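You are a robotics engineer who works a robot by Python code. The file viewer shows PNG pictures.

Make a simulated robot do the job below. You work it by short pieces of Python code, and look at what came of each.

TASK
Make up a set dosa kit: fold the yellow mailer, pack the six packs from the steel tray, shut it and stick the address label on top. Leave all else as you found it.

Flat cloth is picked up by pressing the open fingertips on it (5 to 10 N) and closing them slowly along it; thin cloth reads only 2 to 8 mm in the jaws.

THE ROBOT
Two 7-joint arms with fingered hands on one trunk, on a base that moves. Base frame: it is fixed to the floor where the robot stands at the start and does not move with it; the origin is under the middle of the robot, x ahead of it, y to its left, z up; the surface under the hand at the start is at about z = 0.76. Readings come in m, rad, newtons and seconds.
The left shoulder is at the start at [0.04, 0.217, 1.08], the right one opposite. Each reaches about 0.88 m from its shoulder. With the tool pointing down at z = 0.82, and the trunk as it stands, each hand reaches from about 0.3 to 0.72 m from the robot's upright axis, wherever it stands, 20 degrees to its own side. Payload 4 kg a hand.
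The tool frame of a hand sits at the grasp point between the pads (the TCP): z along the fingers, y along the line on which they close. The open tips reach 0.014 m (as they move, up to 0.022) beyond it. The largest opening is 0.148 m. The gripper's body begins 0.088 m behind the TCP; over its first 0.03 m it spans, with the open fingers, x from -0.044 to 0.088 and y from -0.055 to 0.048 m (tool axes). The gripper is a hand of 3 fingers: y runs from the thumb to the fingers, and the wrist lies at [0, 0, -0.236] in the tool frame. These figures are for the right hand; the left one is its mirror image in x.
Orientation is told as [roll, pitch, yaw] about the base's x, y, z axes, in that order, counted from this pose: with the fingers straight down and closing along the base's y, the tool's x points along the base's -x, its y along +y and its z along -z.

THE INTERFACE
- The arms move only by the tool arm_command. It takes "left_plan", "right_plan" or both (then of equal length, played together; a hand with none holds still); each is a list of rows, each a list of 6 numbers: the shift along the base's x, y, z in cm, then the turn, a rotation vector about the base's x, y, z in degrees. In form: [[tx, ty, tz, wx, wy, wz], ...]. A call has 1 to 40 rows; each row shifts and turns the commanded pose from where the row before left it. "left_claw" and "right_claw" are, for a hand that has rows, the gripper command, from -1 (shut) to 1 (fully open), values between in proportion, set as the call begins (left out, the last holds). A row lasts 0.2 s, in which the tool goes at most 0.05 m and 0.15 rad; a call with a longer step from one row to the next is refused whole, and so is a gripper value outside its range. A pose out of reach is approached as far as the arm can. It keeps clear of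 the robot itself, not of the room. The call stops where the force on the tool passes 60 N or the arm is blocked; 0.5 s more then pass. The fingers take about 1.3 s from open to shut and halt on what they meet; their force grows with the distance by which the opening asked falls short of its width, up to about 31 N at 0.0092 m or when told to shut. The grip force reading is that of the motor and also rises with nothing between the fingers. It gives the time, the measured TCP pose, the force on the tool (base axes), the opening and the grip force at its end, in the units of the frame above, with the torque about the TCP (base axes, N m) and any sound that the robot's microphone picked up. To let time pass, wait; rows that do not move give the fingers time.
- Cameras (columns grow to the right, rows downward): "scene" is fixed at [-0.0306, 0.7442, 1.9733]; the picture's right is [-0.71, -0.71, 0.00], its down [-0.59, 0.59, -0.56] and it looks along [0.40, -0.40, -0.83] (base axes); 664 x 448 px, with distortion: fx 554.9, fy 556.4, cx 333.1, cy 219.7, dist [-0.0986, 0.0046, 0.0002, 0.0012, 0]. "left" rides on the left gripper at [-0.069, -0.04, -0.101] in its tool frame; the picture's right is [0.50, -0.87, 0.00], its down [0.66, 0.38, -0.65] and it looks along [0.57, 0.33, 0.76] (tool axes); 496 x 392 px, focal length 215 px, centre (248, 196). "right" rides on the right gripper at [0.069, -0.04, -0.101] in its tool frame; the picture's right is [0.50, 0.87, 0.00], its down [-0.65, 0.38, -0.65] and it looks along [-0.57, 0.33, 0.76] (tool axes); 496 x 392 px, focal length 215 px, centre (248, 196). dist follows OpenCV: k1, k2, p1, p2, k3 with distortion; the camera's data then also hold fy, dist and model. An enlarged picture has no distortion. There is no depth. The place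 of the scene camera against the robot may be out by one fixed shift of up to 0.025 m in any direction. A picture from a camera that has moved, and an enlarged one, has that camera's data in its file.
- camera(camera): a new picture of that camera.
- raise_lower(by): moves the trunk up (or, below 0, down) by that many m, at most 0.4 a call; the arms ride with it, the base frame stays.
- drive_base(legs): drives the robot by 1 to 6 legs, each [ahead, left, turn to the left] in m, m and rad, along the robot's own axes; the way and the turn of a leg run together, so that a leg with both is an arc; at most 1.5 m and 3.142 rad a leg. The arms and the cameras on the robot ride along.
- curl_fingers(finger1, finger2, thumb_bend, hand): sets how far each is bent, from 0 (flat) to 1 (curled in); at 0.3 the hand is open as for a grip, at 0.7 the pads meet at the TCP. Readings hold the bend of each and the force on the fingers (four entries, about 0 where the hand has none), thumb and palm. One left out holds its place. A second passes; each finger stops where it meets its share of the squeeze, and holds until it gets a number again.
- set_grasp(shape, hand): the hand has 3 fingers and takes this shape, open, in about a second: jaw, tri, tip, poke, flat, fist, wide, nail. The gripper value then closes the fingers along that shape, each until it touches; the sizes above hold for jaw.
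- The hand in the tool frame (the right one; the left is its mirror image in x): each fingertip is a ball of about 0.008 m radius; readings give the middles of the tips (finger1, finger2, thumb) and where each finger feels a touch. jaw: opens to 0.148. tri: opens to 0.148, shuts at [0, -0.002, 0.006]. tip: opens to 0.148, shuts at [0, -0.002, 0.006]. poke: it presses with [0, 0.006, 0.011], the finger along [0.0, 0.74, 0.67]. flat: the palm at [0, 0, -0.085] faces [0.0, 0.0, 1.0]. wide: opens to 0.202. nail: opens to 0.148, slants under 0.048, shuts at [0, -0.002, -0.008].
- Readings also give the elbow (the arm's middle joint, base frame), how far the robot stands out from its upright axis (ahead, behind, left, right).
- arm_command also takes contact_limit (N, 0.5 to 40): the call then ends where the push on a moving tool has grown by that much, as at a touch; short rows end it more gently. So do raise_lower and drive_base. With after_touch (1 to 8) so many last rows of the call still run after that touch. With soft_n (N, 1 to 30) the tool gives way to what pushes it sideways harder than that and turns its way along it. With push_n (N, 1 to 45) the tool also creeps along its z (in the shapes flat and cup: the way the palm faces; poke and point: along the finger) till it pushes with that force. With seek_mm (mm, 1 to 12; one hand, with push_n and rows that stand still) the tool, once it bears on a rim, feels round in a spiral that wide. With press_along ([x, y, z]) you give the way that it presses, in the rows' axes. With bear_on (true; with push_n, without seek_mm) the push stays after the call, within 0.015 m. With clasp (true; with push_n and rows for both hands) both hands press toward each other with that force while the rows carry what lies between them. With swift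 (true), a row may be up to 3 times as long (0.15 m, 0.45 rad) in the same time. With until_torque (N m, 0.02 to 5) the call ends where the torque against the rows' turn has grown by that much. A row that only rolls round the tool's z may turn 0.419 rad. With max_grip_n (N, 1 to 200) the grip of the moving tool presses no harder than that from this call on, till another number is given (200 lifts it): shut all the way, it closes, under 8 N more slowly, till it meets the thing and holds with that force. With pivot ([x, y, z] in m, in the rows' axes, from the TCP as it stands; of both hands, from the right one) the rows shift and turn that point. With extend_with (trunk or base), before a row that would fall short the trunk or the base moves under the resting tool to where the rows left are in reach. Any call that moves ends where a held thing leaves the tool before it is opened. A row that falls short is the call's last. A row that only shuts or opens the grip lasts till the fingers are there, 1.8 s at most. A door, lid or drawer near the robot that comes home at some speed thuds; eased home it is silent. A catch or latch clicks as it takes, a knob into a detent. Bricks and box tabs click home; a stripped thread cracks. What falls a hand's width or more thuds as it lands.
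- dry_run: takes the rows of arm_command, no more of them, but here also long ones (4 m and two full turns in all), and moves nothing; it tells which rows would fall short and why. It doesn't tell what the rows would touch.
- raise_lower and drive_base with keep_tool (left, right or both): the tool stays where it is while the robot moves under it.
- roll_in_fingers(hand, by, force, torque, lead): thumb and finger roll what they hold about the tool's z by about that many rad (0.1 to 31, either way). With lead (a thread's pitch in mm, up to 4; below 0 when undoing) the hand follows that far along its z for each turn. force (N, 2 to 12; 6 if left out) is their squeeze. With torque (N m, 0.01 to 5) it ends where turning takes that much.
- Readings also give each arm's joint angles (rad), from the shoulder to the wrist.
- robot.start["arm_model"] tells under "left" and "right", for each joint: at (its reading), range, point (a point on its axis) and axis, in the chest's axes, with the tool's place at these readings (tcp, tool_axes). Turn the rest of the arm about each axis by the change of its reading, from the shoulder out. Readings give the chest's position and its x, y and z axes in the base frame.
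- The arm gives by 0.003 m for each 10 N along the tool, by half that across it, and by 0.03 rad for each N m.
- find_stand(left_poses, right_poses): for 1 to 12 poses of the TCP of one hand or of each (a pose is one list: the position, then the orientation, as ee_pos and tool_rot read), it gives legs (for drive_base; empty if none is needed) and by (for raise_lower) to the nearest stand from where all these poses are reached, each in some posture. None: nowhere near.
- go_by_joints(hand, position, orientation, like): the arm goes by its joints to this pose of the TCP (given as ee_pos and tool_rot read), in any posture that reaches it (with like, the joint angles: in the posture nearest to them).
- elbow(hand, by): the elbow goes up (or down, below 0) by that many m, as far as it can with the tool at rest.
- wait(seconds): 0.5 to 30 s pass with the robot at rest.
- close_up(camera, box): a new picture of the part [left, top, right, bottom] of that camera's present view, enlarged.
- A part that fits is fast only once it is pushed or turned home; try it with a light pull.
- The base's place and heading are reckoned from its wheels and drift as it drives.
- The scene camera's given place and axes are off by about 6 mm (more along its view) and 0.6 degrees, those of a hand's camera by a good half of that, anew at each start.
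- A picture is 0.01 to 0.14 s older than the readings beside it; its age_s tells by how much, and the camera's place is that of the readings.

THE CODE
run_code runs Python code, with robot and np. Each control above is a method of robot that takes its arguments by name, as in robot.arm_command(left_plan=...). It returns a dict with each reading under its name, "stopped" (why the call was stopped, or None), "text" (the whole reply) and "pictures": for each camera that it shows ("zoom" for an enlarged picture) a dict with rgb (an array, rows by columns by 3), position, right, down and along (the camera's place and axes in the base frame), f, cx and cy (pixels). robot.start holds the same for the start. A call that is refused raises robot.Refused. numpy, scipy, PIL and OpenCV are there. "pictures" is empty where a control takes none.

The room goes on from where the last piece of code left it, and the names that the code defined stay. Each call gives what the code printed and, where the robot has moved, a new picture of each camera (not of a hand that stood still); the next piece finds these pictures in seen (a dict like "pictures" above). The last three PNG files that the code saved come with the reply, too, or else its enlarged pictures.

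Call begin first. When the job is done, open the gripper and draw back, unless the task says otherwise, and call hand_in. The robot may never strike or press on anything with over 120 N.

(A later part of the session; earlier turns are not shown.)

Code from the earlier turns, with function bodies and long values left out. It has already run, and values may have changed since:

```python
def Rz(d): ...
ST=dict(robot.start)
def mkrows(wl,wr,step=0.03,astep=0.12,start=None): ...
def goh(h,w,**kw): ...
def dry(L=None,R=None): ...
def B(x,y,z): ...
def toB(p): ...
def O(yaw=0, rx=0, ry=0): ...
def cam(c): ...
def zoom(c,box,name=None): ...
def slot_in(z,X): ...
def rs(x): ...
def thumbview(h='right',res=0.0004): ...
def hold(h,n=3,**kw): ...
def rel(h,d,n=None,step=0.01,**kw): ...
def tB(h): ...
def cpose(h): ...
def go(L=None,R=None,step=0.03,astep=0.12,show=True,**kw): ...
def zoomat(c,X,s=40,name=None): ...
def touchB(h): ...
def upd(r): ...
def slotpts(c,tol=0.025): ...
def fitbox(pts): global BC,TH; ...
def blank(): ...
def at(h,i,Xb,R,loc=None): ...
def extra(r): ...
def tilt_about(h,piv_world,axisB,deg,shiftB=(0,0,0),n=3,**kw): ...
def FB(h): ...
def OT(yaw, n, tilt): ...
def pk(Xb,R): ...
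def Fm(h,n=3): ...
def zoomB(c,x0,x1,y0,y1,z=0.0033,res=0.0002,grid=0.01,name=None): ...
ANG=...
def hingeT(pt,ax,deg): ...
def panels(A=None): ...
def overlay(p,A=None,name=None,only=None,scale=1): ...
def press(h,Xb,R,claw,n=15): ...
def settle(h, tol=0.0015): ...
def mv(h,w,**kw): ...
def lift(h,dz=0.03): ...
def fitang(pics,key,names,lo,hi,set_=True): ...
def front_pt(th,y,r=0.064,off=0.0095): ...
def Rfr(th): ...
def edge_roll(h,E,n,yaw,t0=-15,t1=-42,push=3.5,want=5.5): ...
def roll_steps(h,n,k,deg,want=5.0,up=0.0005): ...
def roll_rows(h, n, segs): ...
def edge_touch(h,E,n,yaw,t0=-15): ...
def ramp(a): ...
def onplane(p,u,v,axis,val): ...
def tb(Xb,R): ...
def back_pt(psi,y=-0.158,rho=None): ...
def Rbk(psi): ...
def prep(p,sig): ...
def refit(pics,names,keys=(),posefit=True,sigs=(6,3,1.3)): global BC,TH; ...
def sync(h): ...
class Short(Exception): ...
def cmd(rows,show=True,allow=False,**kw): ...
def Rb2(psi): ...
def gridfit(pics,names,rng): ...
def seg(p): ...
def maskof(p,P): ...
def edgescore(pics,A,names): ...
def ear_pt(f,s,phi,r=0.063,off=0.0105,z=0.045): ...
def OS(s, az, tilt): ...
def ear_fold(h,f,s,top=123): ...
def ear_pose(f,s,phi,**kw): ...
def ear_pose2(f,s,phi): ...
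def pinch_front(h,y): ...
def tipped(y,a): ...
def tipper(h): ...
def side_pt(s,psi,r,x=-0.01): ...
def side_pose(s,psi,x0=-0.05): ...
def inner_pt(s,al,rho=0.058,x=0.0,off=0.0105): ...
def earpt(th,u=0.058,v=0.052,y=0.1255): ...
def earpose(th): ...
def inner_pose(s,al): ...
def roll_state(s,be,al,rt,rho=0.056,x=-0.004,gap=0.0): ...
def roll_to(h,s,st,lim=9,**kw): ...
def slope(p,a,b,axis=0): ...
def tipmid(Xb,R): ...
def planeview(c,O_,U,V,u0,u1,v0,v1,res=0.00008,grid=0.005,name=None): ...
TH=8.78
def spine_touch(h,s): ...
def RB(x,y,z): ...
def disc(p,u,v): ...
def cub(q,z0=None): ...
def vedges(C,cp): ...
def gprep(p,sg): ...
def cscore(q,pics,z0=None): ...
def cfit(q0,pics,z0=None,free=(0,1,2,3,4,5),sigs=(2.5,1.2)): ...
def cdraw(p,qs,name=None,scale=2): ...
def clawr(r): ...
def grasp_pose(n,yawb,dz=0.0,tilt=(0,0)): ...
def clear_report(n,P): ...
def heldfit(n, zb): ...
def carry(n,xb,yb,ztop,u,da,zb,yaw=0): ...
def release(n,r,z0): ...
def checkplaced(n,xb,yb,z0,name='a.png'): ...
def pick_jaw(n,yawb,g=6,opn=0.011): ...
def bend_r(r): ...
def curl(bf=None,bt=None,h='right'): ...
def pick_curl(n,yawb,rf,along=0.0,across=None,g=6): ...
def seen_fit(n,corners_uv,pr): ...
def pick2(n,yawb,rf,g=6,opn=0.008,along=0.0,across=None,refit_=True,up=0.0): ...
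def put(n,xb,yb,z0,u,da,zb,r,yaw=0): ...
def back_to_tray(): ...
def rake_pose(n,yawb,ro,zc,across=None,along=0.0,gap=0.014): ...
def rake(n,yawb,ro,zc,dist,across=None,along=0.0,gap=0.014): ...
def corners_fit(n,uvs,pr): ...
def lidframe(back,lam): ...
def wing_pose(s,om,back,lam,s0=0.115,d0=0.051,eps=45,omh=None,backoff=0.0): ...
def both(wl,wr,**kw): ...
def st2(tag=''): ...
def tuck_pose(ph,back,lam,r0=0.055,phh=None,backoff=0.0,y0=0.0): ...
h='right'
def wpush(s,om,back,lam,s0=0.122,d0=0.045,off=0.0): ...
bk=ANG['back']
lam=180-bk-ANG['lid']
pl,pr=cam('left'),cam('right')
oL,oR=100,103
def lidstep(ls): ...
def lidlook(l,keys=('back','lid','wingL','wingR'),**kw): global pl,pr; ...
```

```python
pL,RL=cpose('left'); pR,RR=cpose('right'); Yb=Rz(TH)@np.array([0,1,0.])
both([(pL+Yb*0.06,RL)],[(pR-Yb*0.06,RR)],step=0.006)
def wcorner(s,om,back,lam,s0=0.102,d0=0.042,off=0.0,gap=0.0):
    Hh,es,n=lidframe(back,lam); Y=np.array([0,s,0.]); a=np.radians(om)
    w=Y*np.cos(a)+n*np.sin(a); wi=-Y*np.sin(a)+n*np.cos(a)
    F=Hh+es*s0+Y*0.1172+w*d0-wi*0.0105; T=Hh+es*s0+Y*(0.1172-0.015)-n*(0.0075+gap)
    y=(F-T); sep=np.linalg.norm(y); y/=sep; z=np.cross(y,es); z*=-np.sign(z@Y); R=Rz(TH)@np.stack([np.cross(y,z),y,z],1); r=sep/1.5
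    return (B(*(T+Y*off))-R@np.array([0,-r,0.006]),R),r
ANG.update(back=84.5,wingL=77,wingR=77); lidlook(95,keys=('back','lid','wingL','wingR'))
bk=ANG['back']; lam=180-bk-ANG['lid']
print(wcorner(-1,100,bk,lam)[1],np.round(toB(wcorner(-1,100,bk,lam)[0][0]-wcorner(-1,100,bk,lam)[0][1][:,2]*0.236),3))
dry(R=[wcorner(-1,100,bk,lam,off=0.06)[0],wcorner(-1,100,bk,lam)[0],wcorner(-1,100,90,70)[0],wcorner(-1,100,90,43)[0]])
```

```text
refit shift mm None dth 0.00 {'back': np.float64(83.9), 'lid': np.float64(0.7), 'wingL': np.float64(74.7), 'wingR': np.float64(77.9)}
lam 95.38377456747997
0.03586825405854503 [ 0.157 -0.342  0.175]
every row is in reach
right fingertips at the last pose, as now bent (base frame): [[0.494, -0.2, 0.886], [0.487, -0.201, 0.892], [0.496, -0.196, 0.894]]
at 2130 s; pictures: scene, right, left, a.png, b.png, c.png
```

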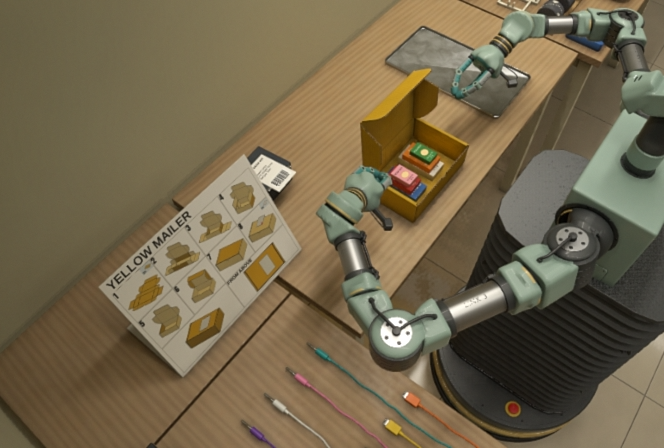

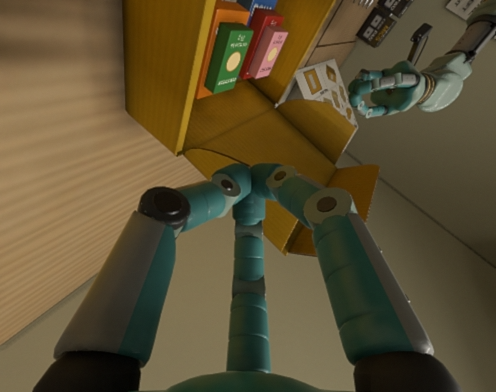

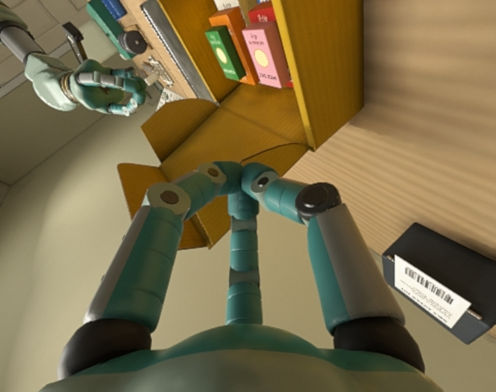

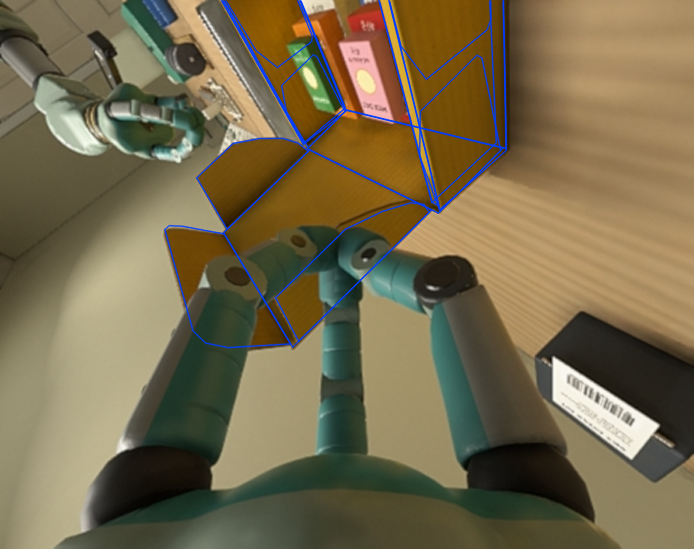

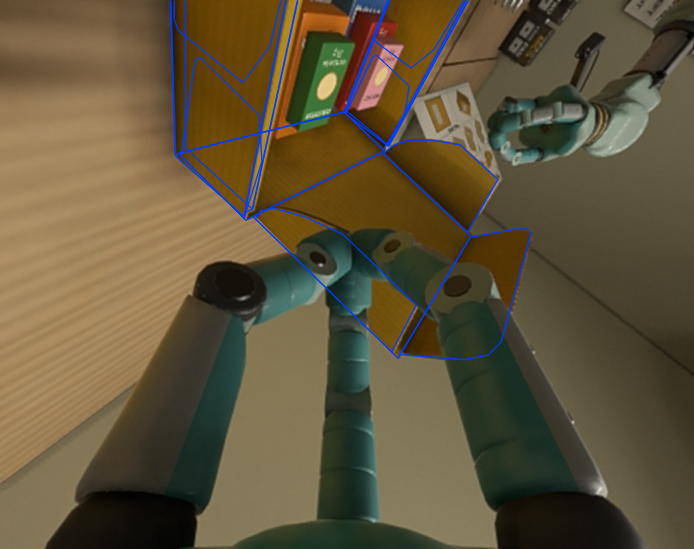

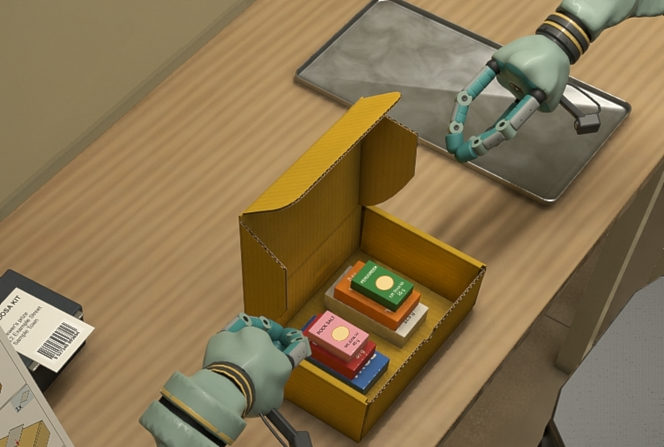

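```python
def wc(om,back,lam,off=0.0,bo=0.0):
    P,r=wcorner(-1,om,back,lam,off=off); n=lidframe(back,lam)[2]
    return (P[0]-Rz(TH)@n*bo,P[1])
r0=wcorner(-1,100,bk,lam)[1]
both([wpush(1,76,bk,lam,off=0.04)],[wc(100,bk,lam,0.07,0.005)],right_claw=clawr(r0),step=0.02)
both([wpush(1,76,bk,lam,off=0.008)],[wc(100,bk,lam,0.026,0.005)],step=0.008); settle('left'); settle('right'); print(tB('right').tolist(),toB(ST['right_elbow']))
both([wpush(1,88,bk,lam)],[wc(100,bk,lam,0.010,0.005)],step=0.003); st2('a')
both([wpush(1,99,bk,lam)],[wc(100,bk,lam,0.0,0.005)],step=0.003); st2('b'); print(tB('right').tolist(),touchB('right'))
lidlook(lam,keys=('lid','wingL','wingR'),wingL=98,wingR=98)
```

```text
>> None right hand out of reach, approached as far as the arm can: row 15 (row 15: joint 6 at its end (1 is at the shoulder); short by 0.004 m and 0.052 rad)
Traceback (most recent call last):
  File "code199", line 5, in <module>
    both([wpush(1,76,bk,lam,off=0.04)],[wc(100,bk,lam,0.07,0.005)],right_claw=clawr(r0),step=0.02)
    ~~~~^^^^^^^^^^^^^^^^^^^^^^^^^^^^^^^^^^^^^^^^^^^^^^^^^^^^^^^^^^^^^^^^^^^^^^^^^^^^^^^^^^^^^^^^^^
  File "code188", line 3, in both
    r=go(L=wl,R=wr,show=False,**kw); return r
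  File "code18", line 29, in go
    return cmd(mkrows(L,R,step,astep,{h:cpose(h) for h in('left','right')}),show,**kw)
  File "code61", line 10, in cmd
    raise Short(str(s)+' '+extra(r))
Short: None right hand out of reach, approached as far as the arm can: row 15 (row 15: joint 6 at its end (1 is at the shoulder); short by 0.004 m and 0.052 rad)
at 2135 s; pictures: scene, right, left
```

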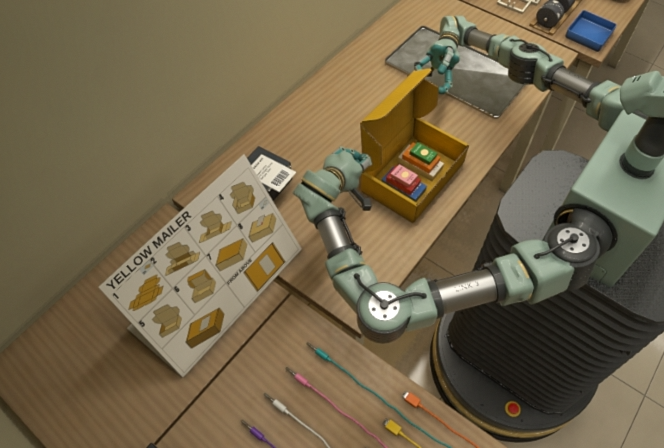

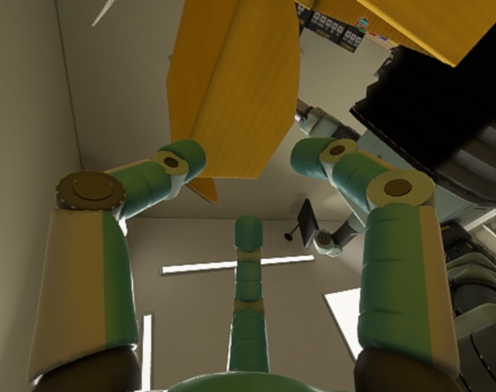

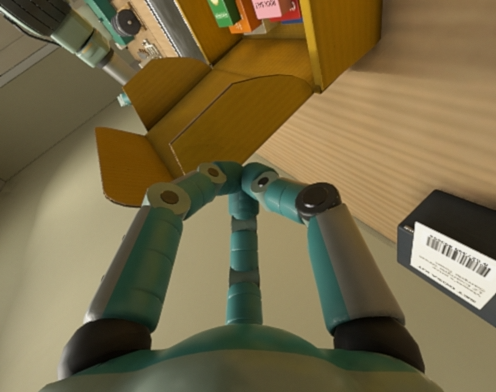

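```python
print(ST['right_joint angles'],[j['range'] for j in (robot.start['arm_model']['right']['joints'] if isinstance(robot.start['arm_model']['right'],dict) and 'joints' in robot.start['arm_model']['right'] else [])] , toB(ST['right_elbow']),tB('right').tolist())
print(str(robot.start['arm_model']['right'])[:1500])
```

```text
[1.328, 0.396, -1.466, 0.237, -1.395, 2.815, -1.344] [] [-0.11   -0.3402  0.2395] [[0.0586, -0.1881, 0.1522], [0.0677, -0.1876, 0.2145], [0.1138, -0.1713, 0.1752]]
{'at': [1.81811, 0.6627, -1.34408, 1.95774, -2.09719, 2.32652, 2.07432], 'range': [[-1.15192, 2.96706], [-0.40143, 2.56563], [-2.56563, 2.56563], [0.03491, 2.51327], [-2.86234, 2.86234], [-2.86234, 2.86234], [-3.00197, 3.00197]], 'point': [[0.0365, -0.1478, 0.0008], [0.0365, -0.2179, 0.0007], [0.1202, -0.2854, 0.022], [0.3312, -0.4196, 0.0828], [0.376, -0.3442, 0.1161], [0.4135, -0.1661, 0.1665], [0.4138, -0.166, 0.1115]], 'axis': [[0.0, -1.0, -0.0013], [0.2479, 0.0012, -0.9688], [0.7637, -0.6155, 0.1947], [-0.3756, -0.1784, 0.9095], [0.1982, 0.9432, 0.2668], [-0.4154, 0.7593, -0.501], [0.0052, 0.0018, -1.0]], 'slides': [False, False, False, False, False, False, False], 'tcp': [0.4147, -0.1657, -0.0692], 'tool_axes': [[-1.0, -0.0002, -0.0052], [-0.0002, 1.0, 0.0018], [0.0052, 0.0018, -1.0]]}
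at 2135 s; pictures: none, as the robot has not moved
```

```python
def wc2(om,back,lam,off=0.0,bo=0.0,s=-1,el=36,sT=0.14,sF=0.10,d0=0.043):
    Hh,es,n=lidframe(back,lam); Y=np.array([0,s,0.]); a=np.radians(om)
    w=Y*np.cos(a)+n*np.sin(a); wi=-Y*np.sin(a)+n*np.cos(a)
    F=Hh+es*sF+Y*0.1172+w*d0-wi*0.0108; T=Hh+es*sT+Y*(0.1172-0.016)-n*0.0085
    u=F-T; L=np.linalg.norm(u); u/=L; a0=Y*np.cos(np.radians(el))+es*np.sin(np.radians(el)); ax=a0-n*(a0@u)/(n@u); ax/=np.linalg.norm(ax)
    z=-ax; v=np.cross(z,u); v*=-np.sign(v@es); y=0.866*u+0.5*v; y/=np.linalg.norm(y); r=L/np.sqrt(3)
    R=Rz(TH)@np.stack([np.cross(y,z),y,z],1)
    return (B(*(T+Y*off-n*bo))-R@np.array([0,-r,0.006]),R),r
P,r0=wc2(100,bk,lam); print(r0,np.round(toB(P[0]-P[1][:,2]*0.236),3),[np.round(toB(P[0]+P[1]@np.array(t)),3).tolist() for t in[(0.866*r0,r0/2,.006),(-0.866*r0,r0/2,.006),(0,-r0,.006)]])
W=[wc2(100,bk,lam,0.07,0.005)[0],P,wc2(100,90,70)[0],wc2(100,90,36)[0]]
rows=mkrows(None,W,0.04,0.12); print(len(rows['right'])); print(robot.dry_run(right_plan=[[float(x) for x in r] for r in rows['right']][:40])['text'])
```

```text
0.0397788718620111 [ 0.074 -0.315  0.331] [[0.12, -0.143, 0.163], [0.058, -0.12, 0.182], [0.114, -0.101, 0.217]]
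23
every row is in reach
right fingertips at the last pose, as now bent (base frame): [[0.521, -0.221, 0.906], [0.476, -0.206, 0.867], [0.473, -0.189, 0.926]]
at 2135 s; pictures: scene
```

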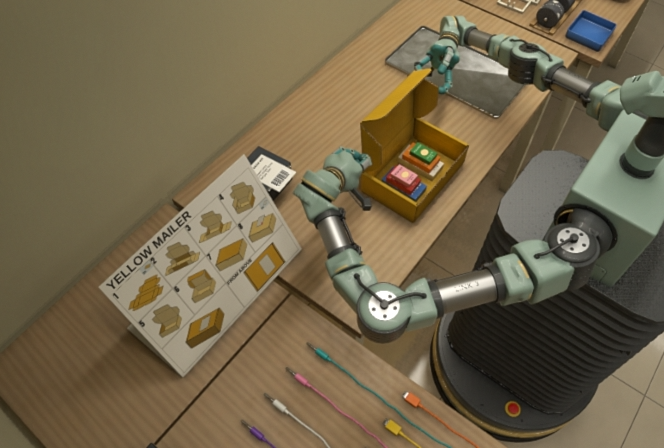

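```python
sync('right'); sync('left')
mv('right',wc2(100,bk,lam,0.07,0.008)[0],right_claw=clawr(r0),step=0.02); print(ST['right_joint angles'])
both([wpush(1,76,bk,lam,off=0.008)],[wc2(100,bk,lam,0.028,0.008)[0]],step=0.008); settle('left'); settle('right'); print(tB('right').tolist(),toB(ST['right_elbow']))
both([wpush(1,88,bk,lam)],[wc2(100,bk,lam,0.010,0.007)[0]],step=0.003); st2('a')
both([wpush(1,99,bk,lam)],[wc2(101,bk,lam,0.0,0.005)[0]],step=0.003); st2('b'); print(tB('right').tolist(),touchB('right'))
lidlook(lam,keys=('lid','wingL','wingR'),wingL=98,wingR=98)
```

```text
[1.408, 0.824, -1.22, 1.297, -1.375, 1.494, -1.133]
[[0.1259, -0.1708, 0.1619], [0.0641, -0.148, 0.1818], [0.1187, -0.1291, 0.2159]] [-0.1703 -0.4596  0.2792]
a L [-1.1  0.5 -0.1] [0.0, 0.0] 0.1 0.0 R [ 0.2 -0.7  0.3] [0.1, 0.9] 0.0 0.0624
b L [-0.1  2.2  0.4] [0.0, 0.1] 0.1 0.0 R [ 0.1 -2.3 -1.4] [0.0, 1.8] 0.0 0.0627
[[0.124, -0.1438, 0.1627], [0.0626, -0.1202, 0.1828], [0.1175, -0.1019, 0.2167]] [None, array([ 0.0616, -0.1098,  0.1809]), None]
refit shift mm None dth 0.00 {'lid': np.float64(1.1), 'wingL': np.float64(104.3), 'wingR': np.float64(100.3)}
lam 94.990658773962
at 2151 s; pictures: scene, right, left, a.png, b.png, c.png
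```

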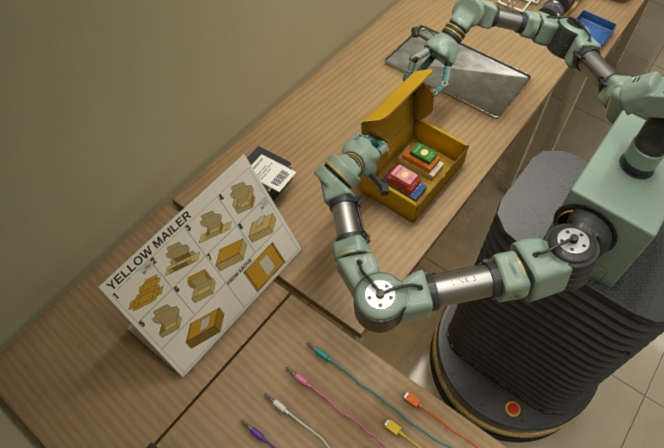

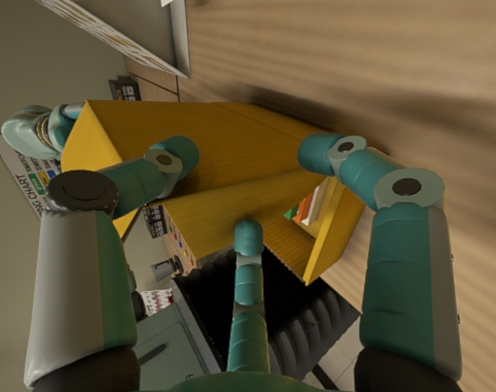

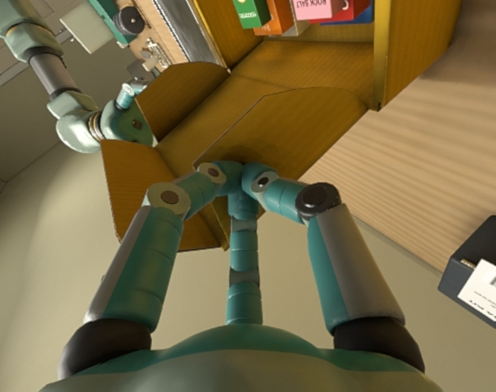

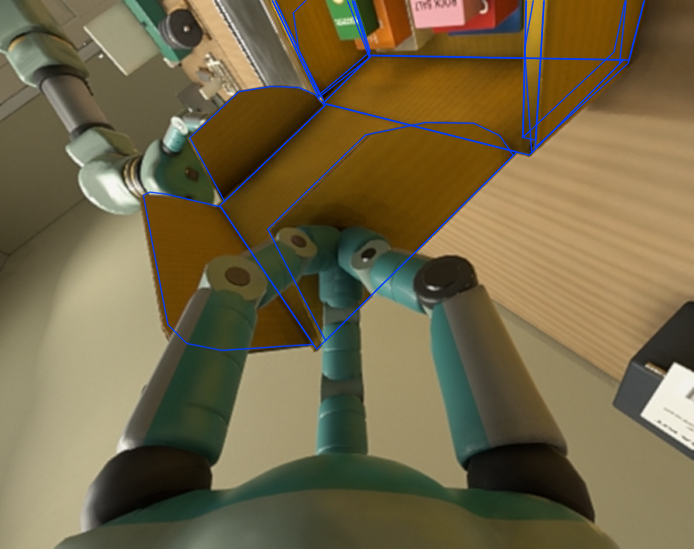

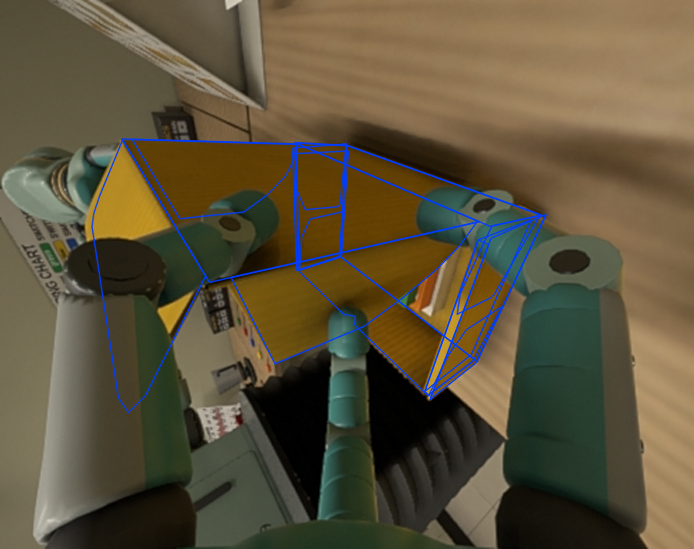

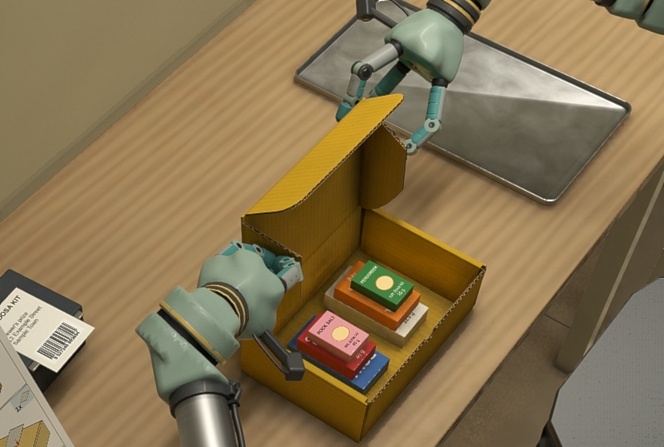

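```python
def lidstep(ls):
    bf=lambda l:float(np.interp(l,[80,95],[89.5,84]))
    both([wpush(1,97,bf(l),l) for l in ls],[wc2(99,bf(l),l,0,0.001)[0] for l in ls],step=0.003,astep=0.04); st2(str(ls[-1]))
lidstep((93,90,85)); lidstep((80,76,72)); print(touchB('right'))
ANG['back']=89; lidlook(73)
```

```text
85 L [-0.  -0.1  0. ] [0.0, 0.1] 0.0 0.0 R [ 0.9 -0.6 -0.4] [0.0, 1.6] 2.0 0.057
72 L [0.7 1.1 0. ] [0.1, 0.0] 0.1 0.0 R [ 1.4 -1.1  0.7] [0.0, 1.2] 1.6 0.0623
[None, array([ 0.0139, -0.1116,  0.1627]), array([ 0.0345, -0.1152,  0.2335])]
refit shift mm None dth 0.00 {'back': np.float64(92.4), 'lid': np.float64(14.2), 'wingL': np.float64(98.3), 'wingR': np.float64(96.8)}
lam 73.42882020144997
at 2157 s; pictures: scene, right, left, a.png, b.png, c.png
```

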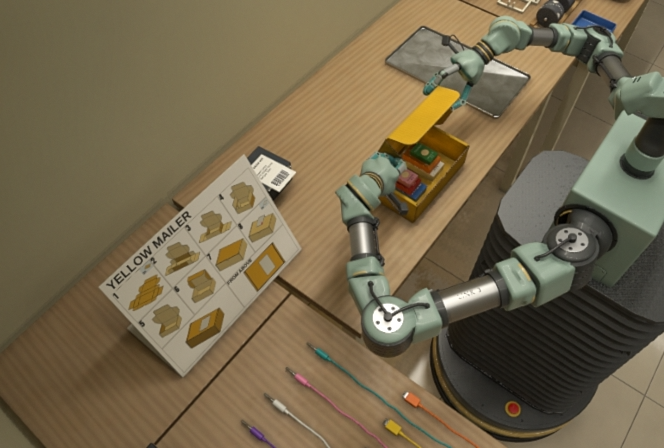

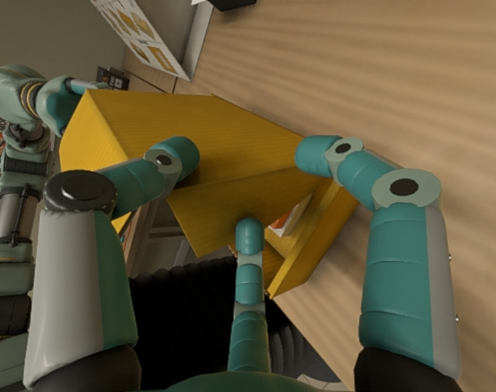

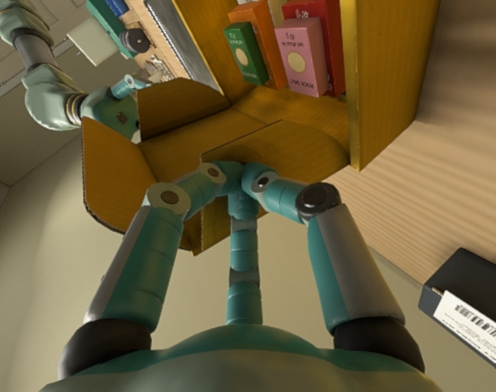

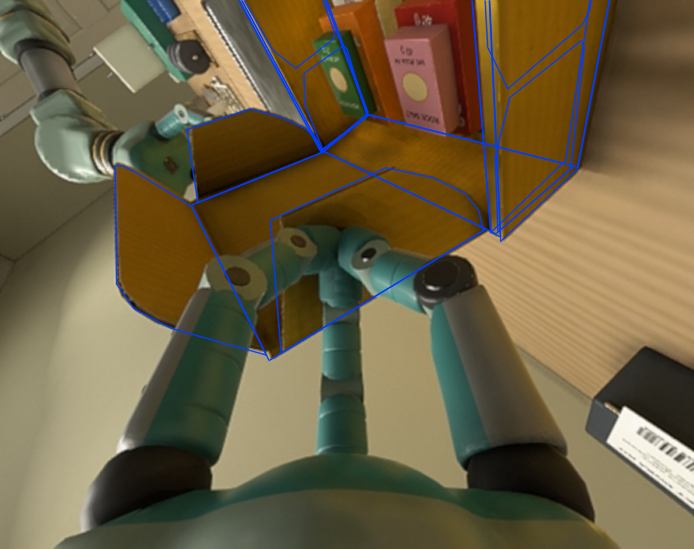

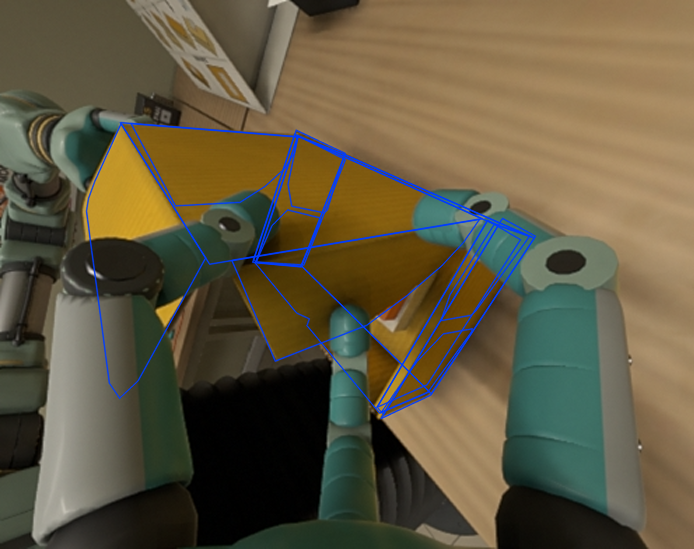

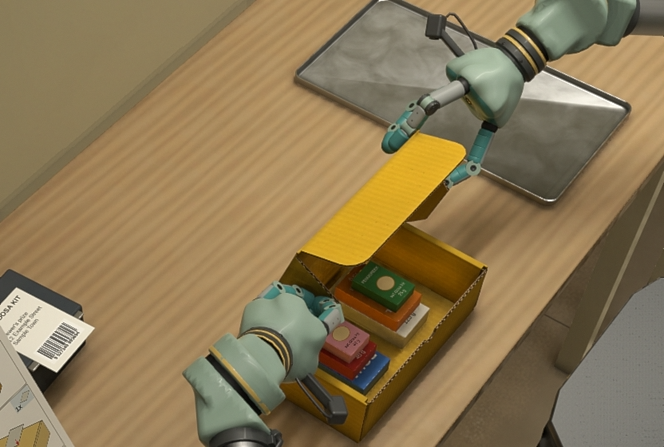

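```python
def lidstep(ls):
    both([wpush(1,97,91.5,l) for l in ls],[wc2(99,91.5,l,0,0.002)[0] for l in ls],step=0.003,astep=0.04); st2(str(ls[-1])); return max(ST['right_finger forces'])<6
for ls in[(68,),(64,),(60,),(55,),(50,),(45,),(40,)]:
    if not lidstep(ls): break
print(touchB('right'),tB('left').tolist(),tB('right').tolist())
lidlook(ls[-1]+1)
```

```text
68 L [-0.4  1.  -0.3] [0.1, 0.0] 0.1 0.0 R [1.4 0.1 0.9] [0.0, 0.9] 1.5 0.0623
64 L [-0.6  1.9  1.1] [0.1, 0.0] 0.1 0.0 R [ 1.7 -1.9  0.6] [0.0, 1.3] 1.7 0.0623
60 L [-0.8  1.1 -1. ] [0.1, 0.0] 0.0 0.0 R [ 0.7 -0.9  2.2] [0.1, 0.9] 2.0 0.0623
55 L [ 0.1  1.5 -1.4] [0.0, 0.0] 0.0 0.0 R [ 0.6 -1.1  1.2] [0.0, 0.9] 1.5 0.0626
50 L [-1.2  0.2  0. ] [0.0, 0.0] 0.0 0.0 R [ 0.4 -0.6  1.6] [0.0, 1.3] 1.6 0.0629
45 L [-0.3  1.4 -0.3] [0.0, 0.1] 0.0 0.0 R [ 2.5 -1.4  0.8] [0.0, 1.3] 2.0 0.0629
40 L [-0.5  0.7 -0.6] [0.0, 0.1] 0.1 0.0 R [ 1.9 -1.2  1.5] [0.0, 1.3] 2.1 0.0629
[None, array([-0.0187, -0.1129,  0.1122]), array([-0.0373, -0.1172,  0.1827])] [[-0.0457, 0.1228, 0.1223], [-0.0353, 0.1262, 0.1214], [-0.0412, 0.1281, 0.1144]] [[0.029, -0.1433, 0.1505], [-0.0214, -0.1248, 0.1121], [-0.0182, -0.1032, 0.1767]]
refit shift mm None dth 0.00 {'back': np.float64(92.2), 'lid': np.float64(45.9), 'wingL': np.float64(99.2), 'wingR': np.float64(92.7)}
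lam 41.917535394242655
at 2167 s; pictures: scene, right, left, a.png, b.png, c.png
```

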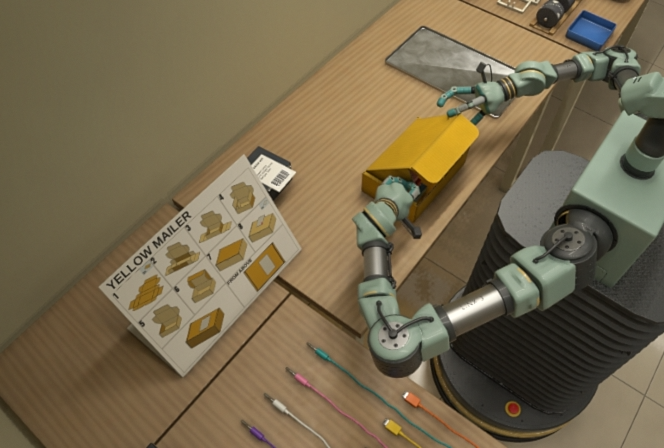

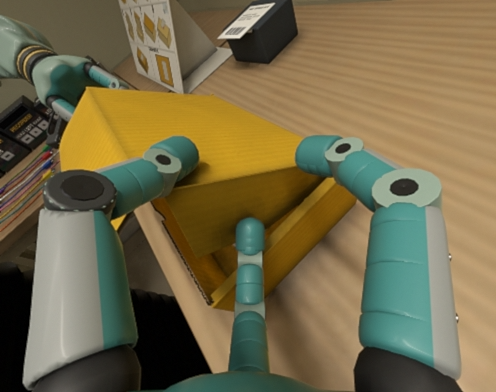

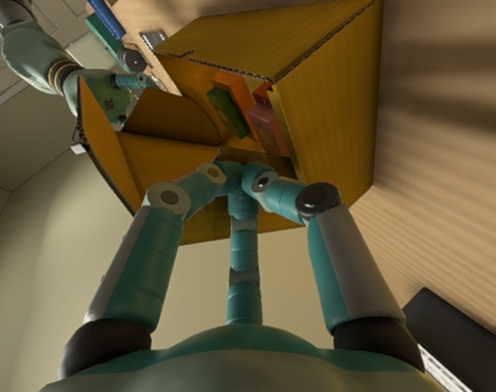

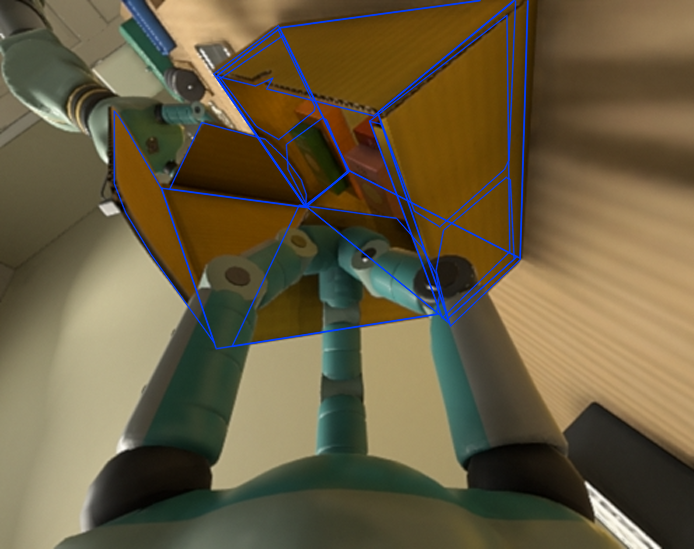

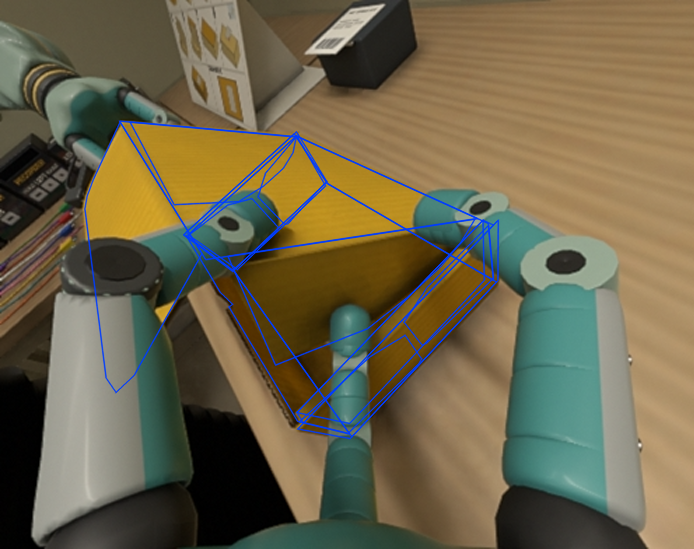

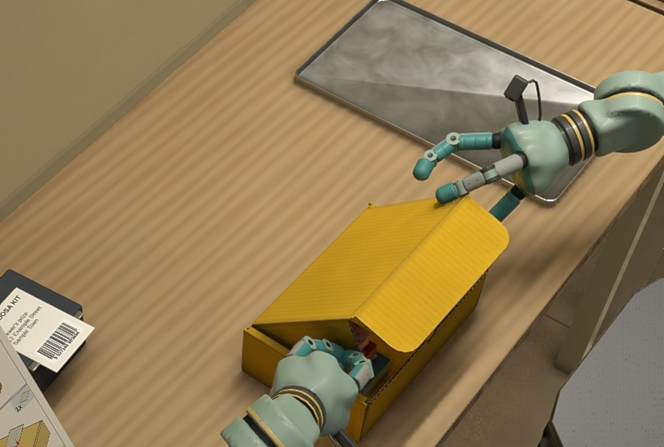

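```python
SEP=0.068; RC=SEP/1.5
def tcorner(ph,back,lam,y0=0.015,rF=0.048,bo=0.0):
    Hh,es,n=lidframe(back,lam); a=np.radians(ph)
    w=es*np.cos(a)+n*np.sin(a); wi=-es*np.sin(a)+n*np.cos(a)
    F=Hh+es*0.164+w*rF-wi*0.0095; dn=(F-Hh)@n+0.0095; T=F-n*dn-es*np.sqrt(SEP**2-dn**2)
    y=(F-T)/SEP; z=np.array([y[2],0,-y[0]]); z*=np.sign(z@n); R=Rz(TH)@np.stack([np.cross(y,z),y,z],1)
    return (B(*(T+[0,y0,0]))-R@np.array([0,-RC,0.006+bo]),R)
for a in[(61,92,42),(101,87,29),(101,87,22)]:
    P=tcorner(*a); print(np.round(toB(P[0]+P[1]@[0,-RC,.006]),3),np.round(toB(P[0]+P[1]@[0,RC/2,.006]),3),np.round(toB(P[0]-P[1][:,2]*0.236),3))
pL,RL=cpose('left'); goh('left',(pL+Yb*0.04+[0,0,0.004],RL),step=0.004,show=False); st2('left out')
P=tcorner(61,92,42,bo=0.04)
W=[(B(-0.05,0.19,0.22),OS(1,-12,40)),(B(-0.06,0.09,0.25),O(125)),P]
dry(L=W+[tcorner(61,92,42),tcorner(80,90,34),tcorner(101,87,29),tcorner(101,87,22)])
```

```text
[-0.021  0.015  0.184] [-0.089  0.015  0.182] [-0.073  0.015  0.425]
[-0.02   0.015  0.15 ] [-0.079  0.015  0.116] [-0.181  0.015  0.336]
[-0.028  0.015  0.136] [-0.082  0.015  0.095] [-0.211  0.015  0.302]
left out L [-0.3 -0.2  0.9] [0.0, 0.0] 0.0 0.0 R [ 1.  -0.2  0.4] [0.0, 1.0] 1.4 0.0629
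every row is in reach
left fingertips at the last pose, as now bent (base frame): [[0.418, -0.07, 0.866], [0.419, -0.081, 0.867], [0.426, -0.074, 0.871]]
at 2170 s; pictures: scene, left
```

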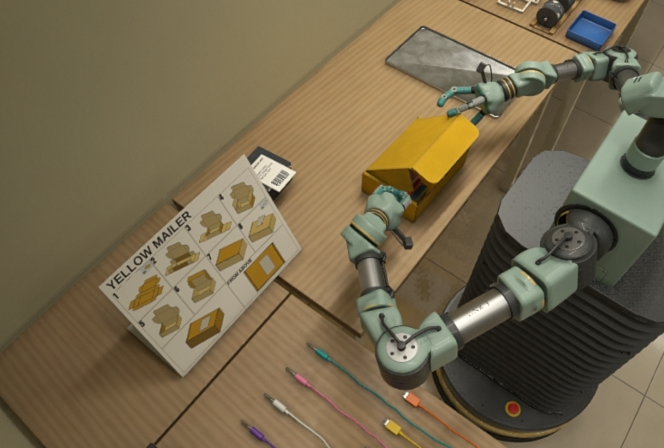

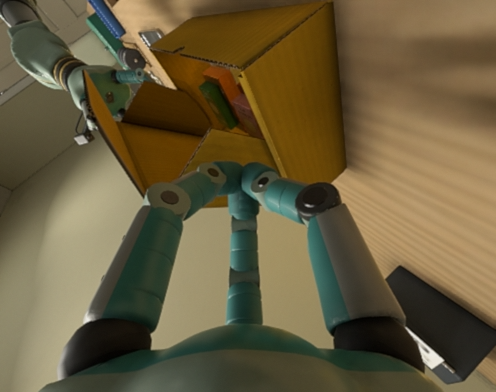

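```python
mv('left',W,left_claw=clawr(RC)); print(ST['left_fingertips'])
goh('left',[tcorner(61,92,42,bo=0.008)],step=0.006,show=False)
goh('left',[tcorner(63,92,41),tcorner(64,92,39)],step=0.002,show=False); st2('corner'); print(tB('left').tolist(),touchB('left'))
pR,RR=cpose('right'); goh('right',(pR-Yb*0.045+[0,0,0.012],RR),step=0.004,show=False); st2('right out')
pl,pr=cam('left'),cam('right'); ANG.update(wingL=89,wingR=89,back=91,lid=49,tuck=63)
refit([pl,pr],['back','lid','tuck','sideL','sideR','front'],keys=('back','lid','tuck'),sigs=(4,2,1.3)); print('lam',180-ANG['back']-ANG['lid'])
overlay(pl,None,'a.png',scale=1.4); overlay(pr,None,'b.png',scale=1.4); zoom('scene',[330,70,500,225],'c.png');
```

```text
[[-0.0392, 0.0214, 0.0059], [0.0392, 0.0227, 0.0059], [-0.0006, -0.0443, 0.0062]]
corner L [0.  0.  2.2] [0.0, 1.2] 0.1 0.0752 R [ 0.7 -1.7 -0.5] [0.1, 1.4] 0.0 0.0637
[[-0.0967, 0.0535, 0.1717], [-0.0958, -0.024, 0.1708], [-0.0291, 0.0157, 0.1776]] [None, array([-0.0913, -0.0269,  0.1628]), None]
right out L [ 0.1 -0.   0.8] [0.1, 0.6] 0.1 0.0752 R [-0.  -0.2  0.7] [0.1, 0.0] 0.0 0.0639
refit shift mm [-0.5 -0.4] dth -0.08 {'back': np.float64(91.5), 'lid': np.float64(48.8), 'tuck': np.float64(64.0)}
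lam 39.64701481742155
at 2183 s; pictures: scene, right, left, a.png, b.png, c.png
```

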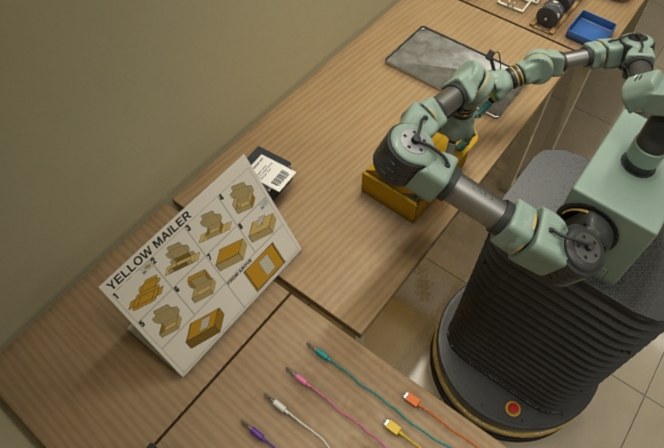

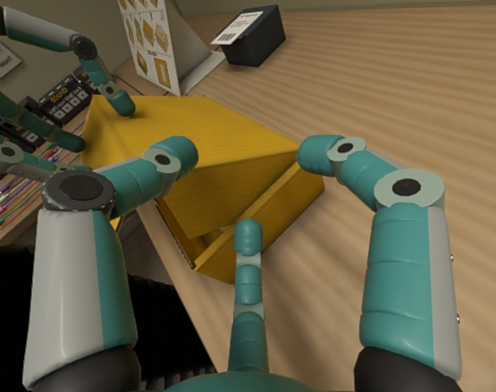

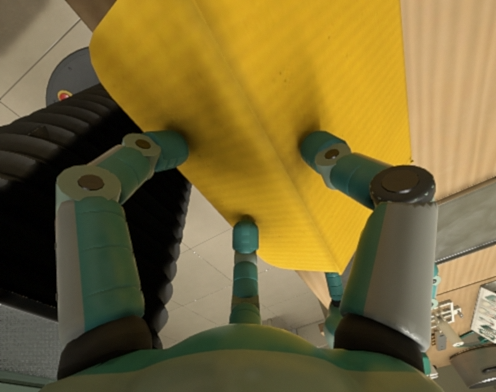

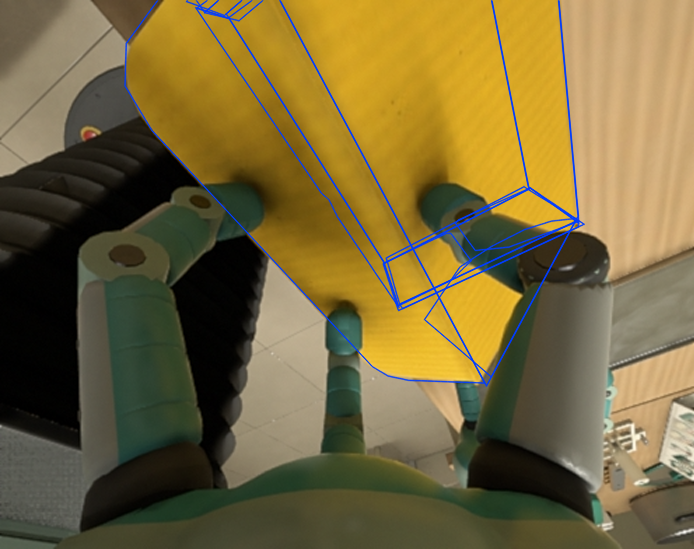

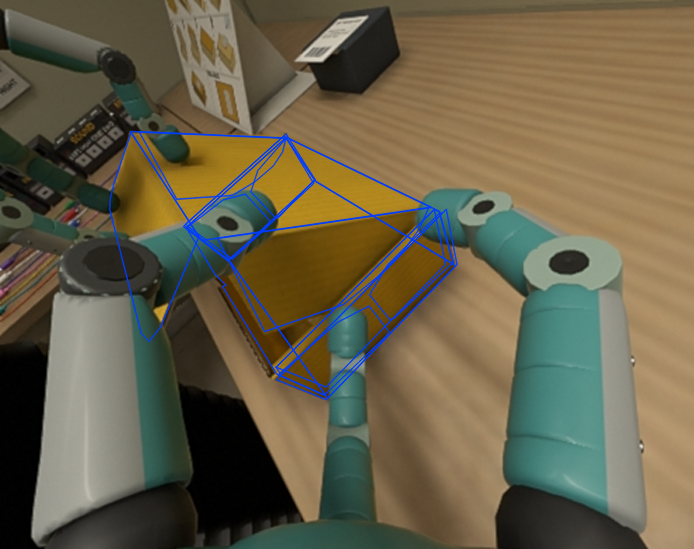

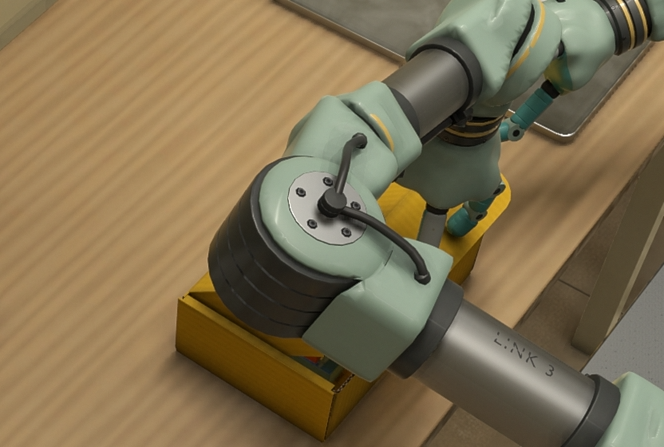

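```python
RF=0.07; Rf=O(90,0,-3)
def fence(dx=0.0,z=0.055): return (B(0.0955+dx,-0.028,z)-Rf@np.array([0,RF/2,0.006]),Rf)
W=[(B(0.06,-0.24,0.19),O(90,25,0)),(B(0.15,-0.15,0.16),O(90,5,-5)),fence(0.012,0.13)]
dry(R=W+[fence(0.012),fence()])
mv('right',W,right_claw=clawr(RF),step=0.02)
mv('right',fence(0.012),step=0.01); print(tB('right').tolist(),ST['right_finger forces'],ST['right_joint angles'])
goh('right',fence(0.0),step=0.002,show=False); settle('right'); print(tB('right').tolist(),ST['right_finger forces']); st2()
```

```text
every row is in reach
right fingertips at the last pose, as now bent (base frame): [[0.602, -0.133, 0.816], [0.595, -0.066, 0.816], [0.658, -0.093, 0.819]]
[[0.107, -0.0888, 0.0572], [0.1075, 0.0324, 0.0555], [0.2112, -0.0285, 0.0619]] [0.0, 0.0, 0.0, 0.0, 0.0, 0.0] [1.559, 0.052, -1.616, 0.899, -2.164, 1.805, 0.288]
[[0.0949, -0.0893, 0.0554], [0.0962, 0.0324, 0.0557], [0.1989, -0.0287, 0.0608]] [0.3, 1.7, 0.0, 0.0, 0.0, 0.1]
 L [-0.8  0.1  0. ] [0.1, 1.2] 0.0 0.0753 R [1.9 1.1 0. ] [0.3, 1.7] 0.0 0.1241
at 2202 s; pictures: scene, right
```

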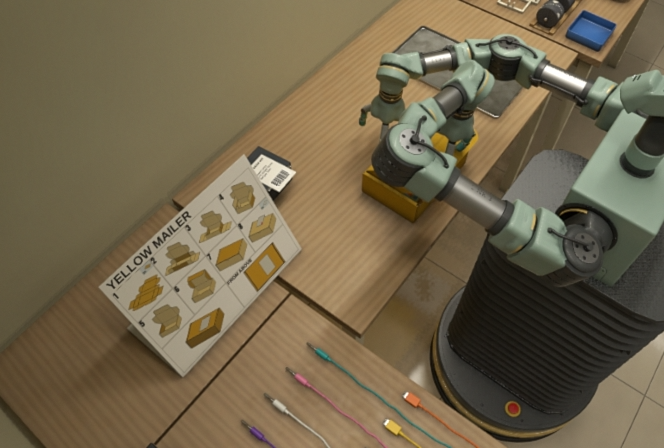

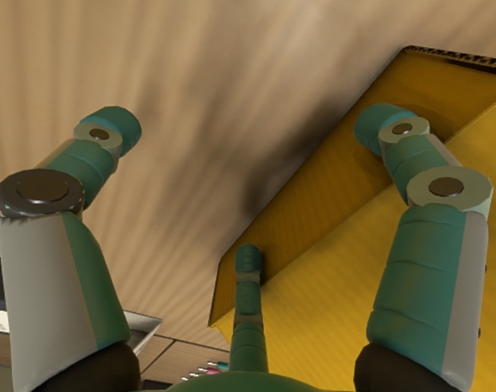

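```python
print(touchB('right'))
goh('right',fence(0.003),step=0.002,show=False); st2('fence')
for a in[(70,91,37),(77,90.5,35),(84,90,33.5),(90,89.5,32),(95,89,31),(99,89,30.5)]:
    goh('left',tcorner(*a),step=0.002,astep=0.03,show=False); st2(str(a)); 
    if max(ST['left_finger forces'])>8: break
print(tB('left').tolist(),touchB('left'),touchB('right'))
pl,pr=cam('left'),cam('right'); ANG.update(back=89,lid=60.5,tuck=98)
refit([pl,pr],['back','lid','tuck','sideL','sideR','front'],keys=('back','lid','tuck'),sigs=(4,2,1.3)); print('lam',180-ANG['back']-ANG['lid'])
overlay(pl,None,'a.png',scale=1.4); overlay(pr,None,'b.png',scale=1.4); zoom('scene',[330,70,500,225],'c.png');
```

```text
[None, array([0.083 , 0.0356, 0.0767]), None]
fence L [-0.6  0.6  0.4] [0.0, 1.1] 0.1 0.0752 R [ 1.6 -0.6  0.5] [0.1, 1.2] 0.0 0.124
(70, 91, 37) L [-1.3 -0.4  1.6] [1.6, 0.0] 0.0 0.0753 R [0.8 0.  0.9] [0.0, 0.2] 0.0 0.1245
(77, 90.5, 35) L [-2.   0.7  2.6] [2.5, 0.5] 0.0 0.0751 R [-0.4  0.1  0.3] [0.0, 0.1] 0.0 0.1256
(84, 90, 33.5) L [-3.3 -0.7  2. ] [0.7, 2.5] 0.0 0.0751 R [ 0.3 -0.2  0.5] [0.0, 0.2] 0.1 0.1243
(90, 89.5, 32) L [-3.2 -0.4  2.2] [2.6, 1.6] 0.1 0.0749 R [ 0.   1.1 -0.5] [0.1, 0.6] 0.1 0.1243
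(95, 89, 31) L [-3.9  0.8  2.3] [1.4, 2.6] 0.0 0.0753 R [0.7 0.8 0.5] [0.0, 0.9] 0.0 0.1247
(99, 89, 30.5) L [-3.2 -0.3  2.1] [1.9, 1.7] 0.0 0.0749 R [1.7 0.2 0.3] [0.0, 1.3] 0.1 0.1243
[[-0.0828, 0.0553, 0.1194], [-0.0829, -0.024, 0.1201], [-0.0223, 0.016, 0.152]] [array([-0.0741,  0.0583,  0.1139]), array([-0.0747, -0.0273,  0.1137]), None] [None, array([0.0847, 0.0369, 0.0798]), None]
refit shift mm [0.4 1.6] dth -0.07 {'back': np.float64(92.0), 'lid': np.float64(61.0), 'tuck': np.float64(100.1)}
lam 27.05398401471897
at 2211 s; pictures: scene, left, a.png, b.png, c.png
```

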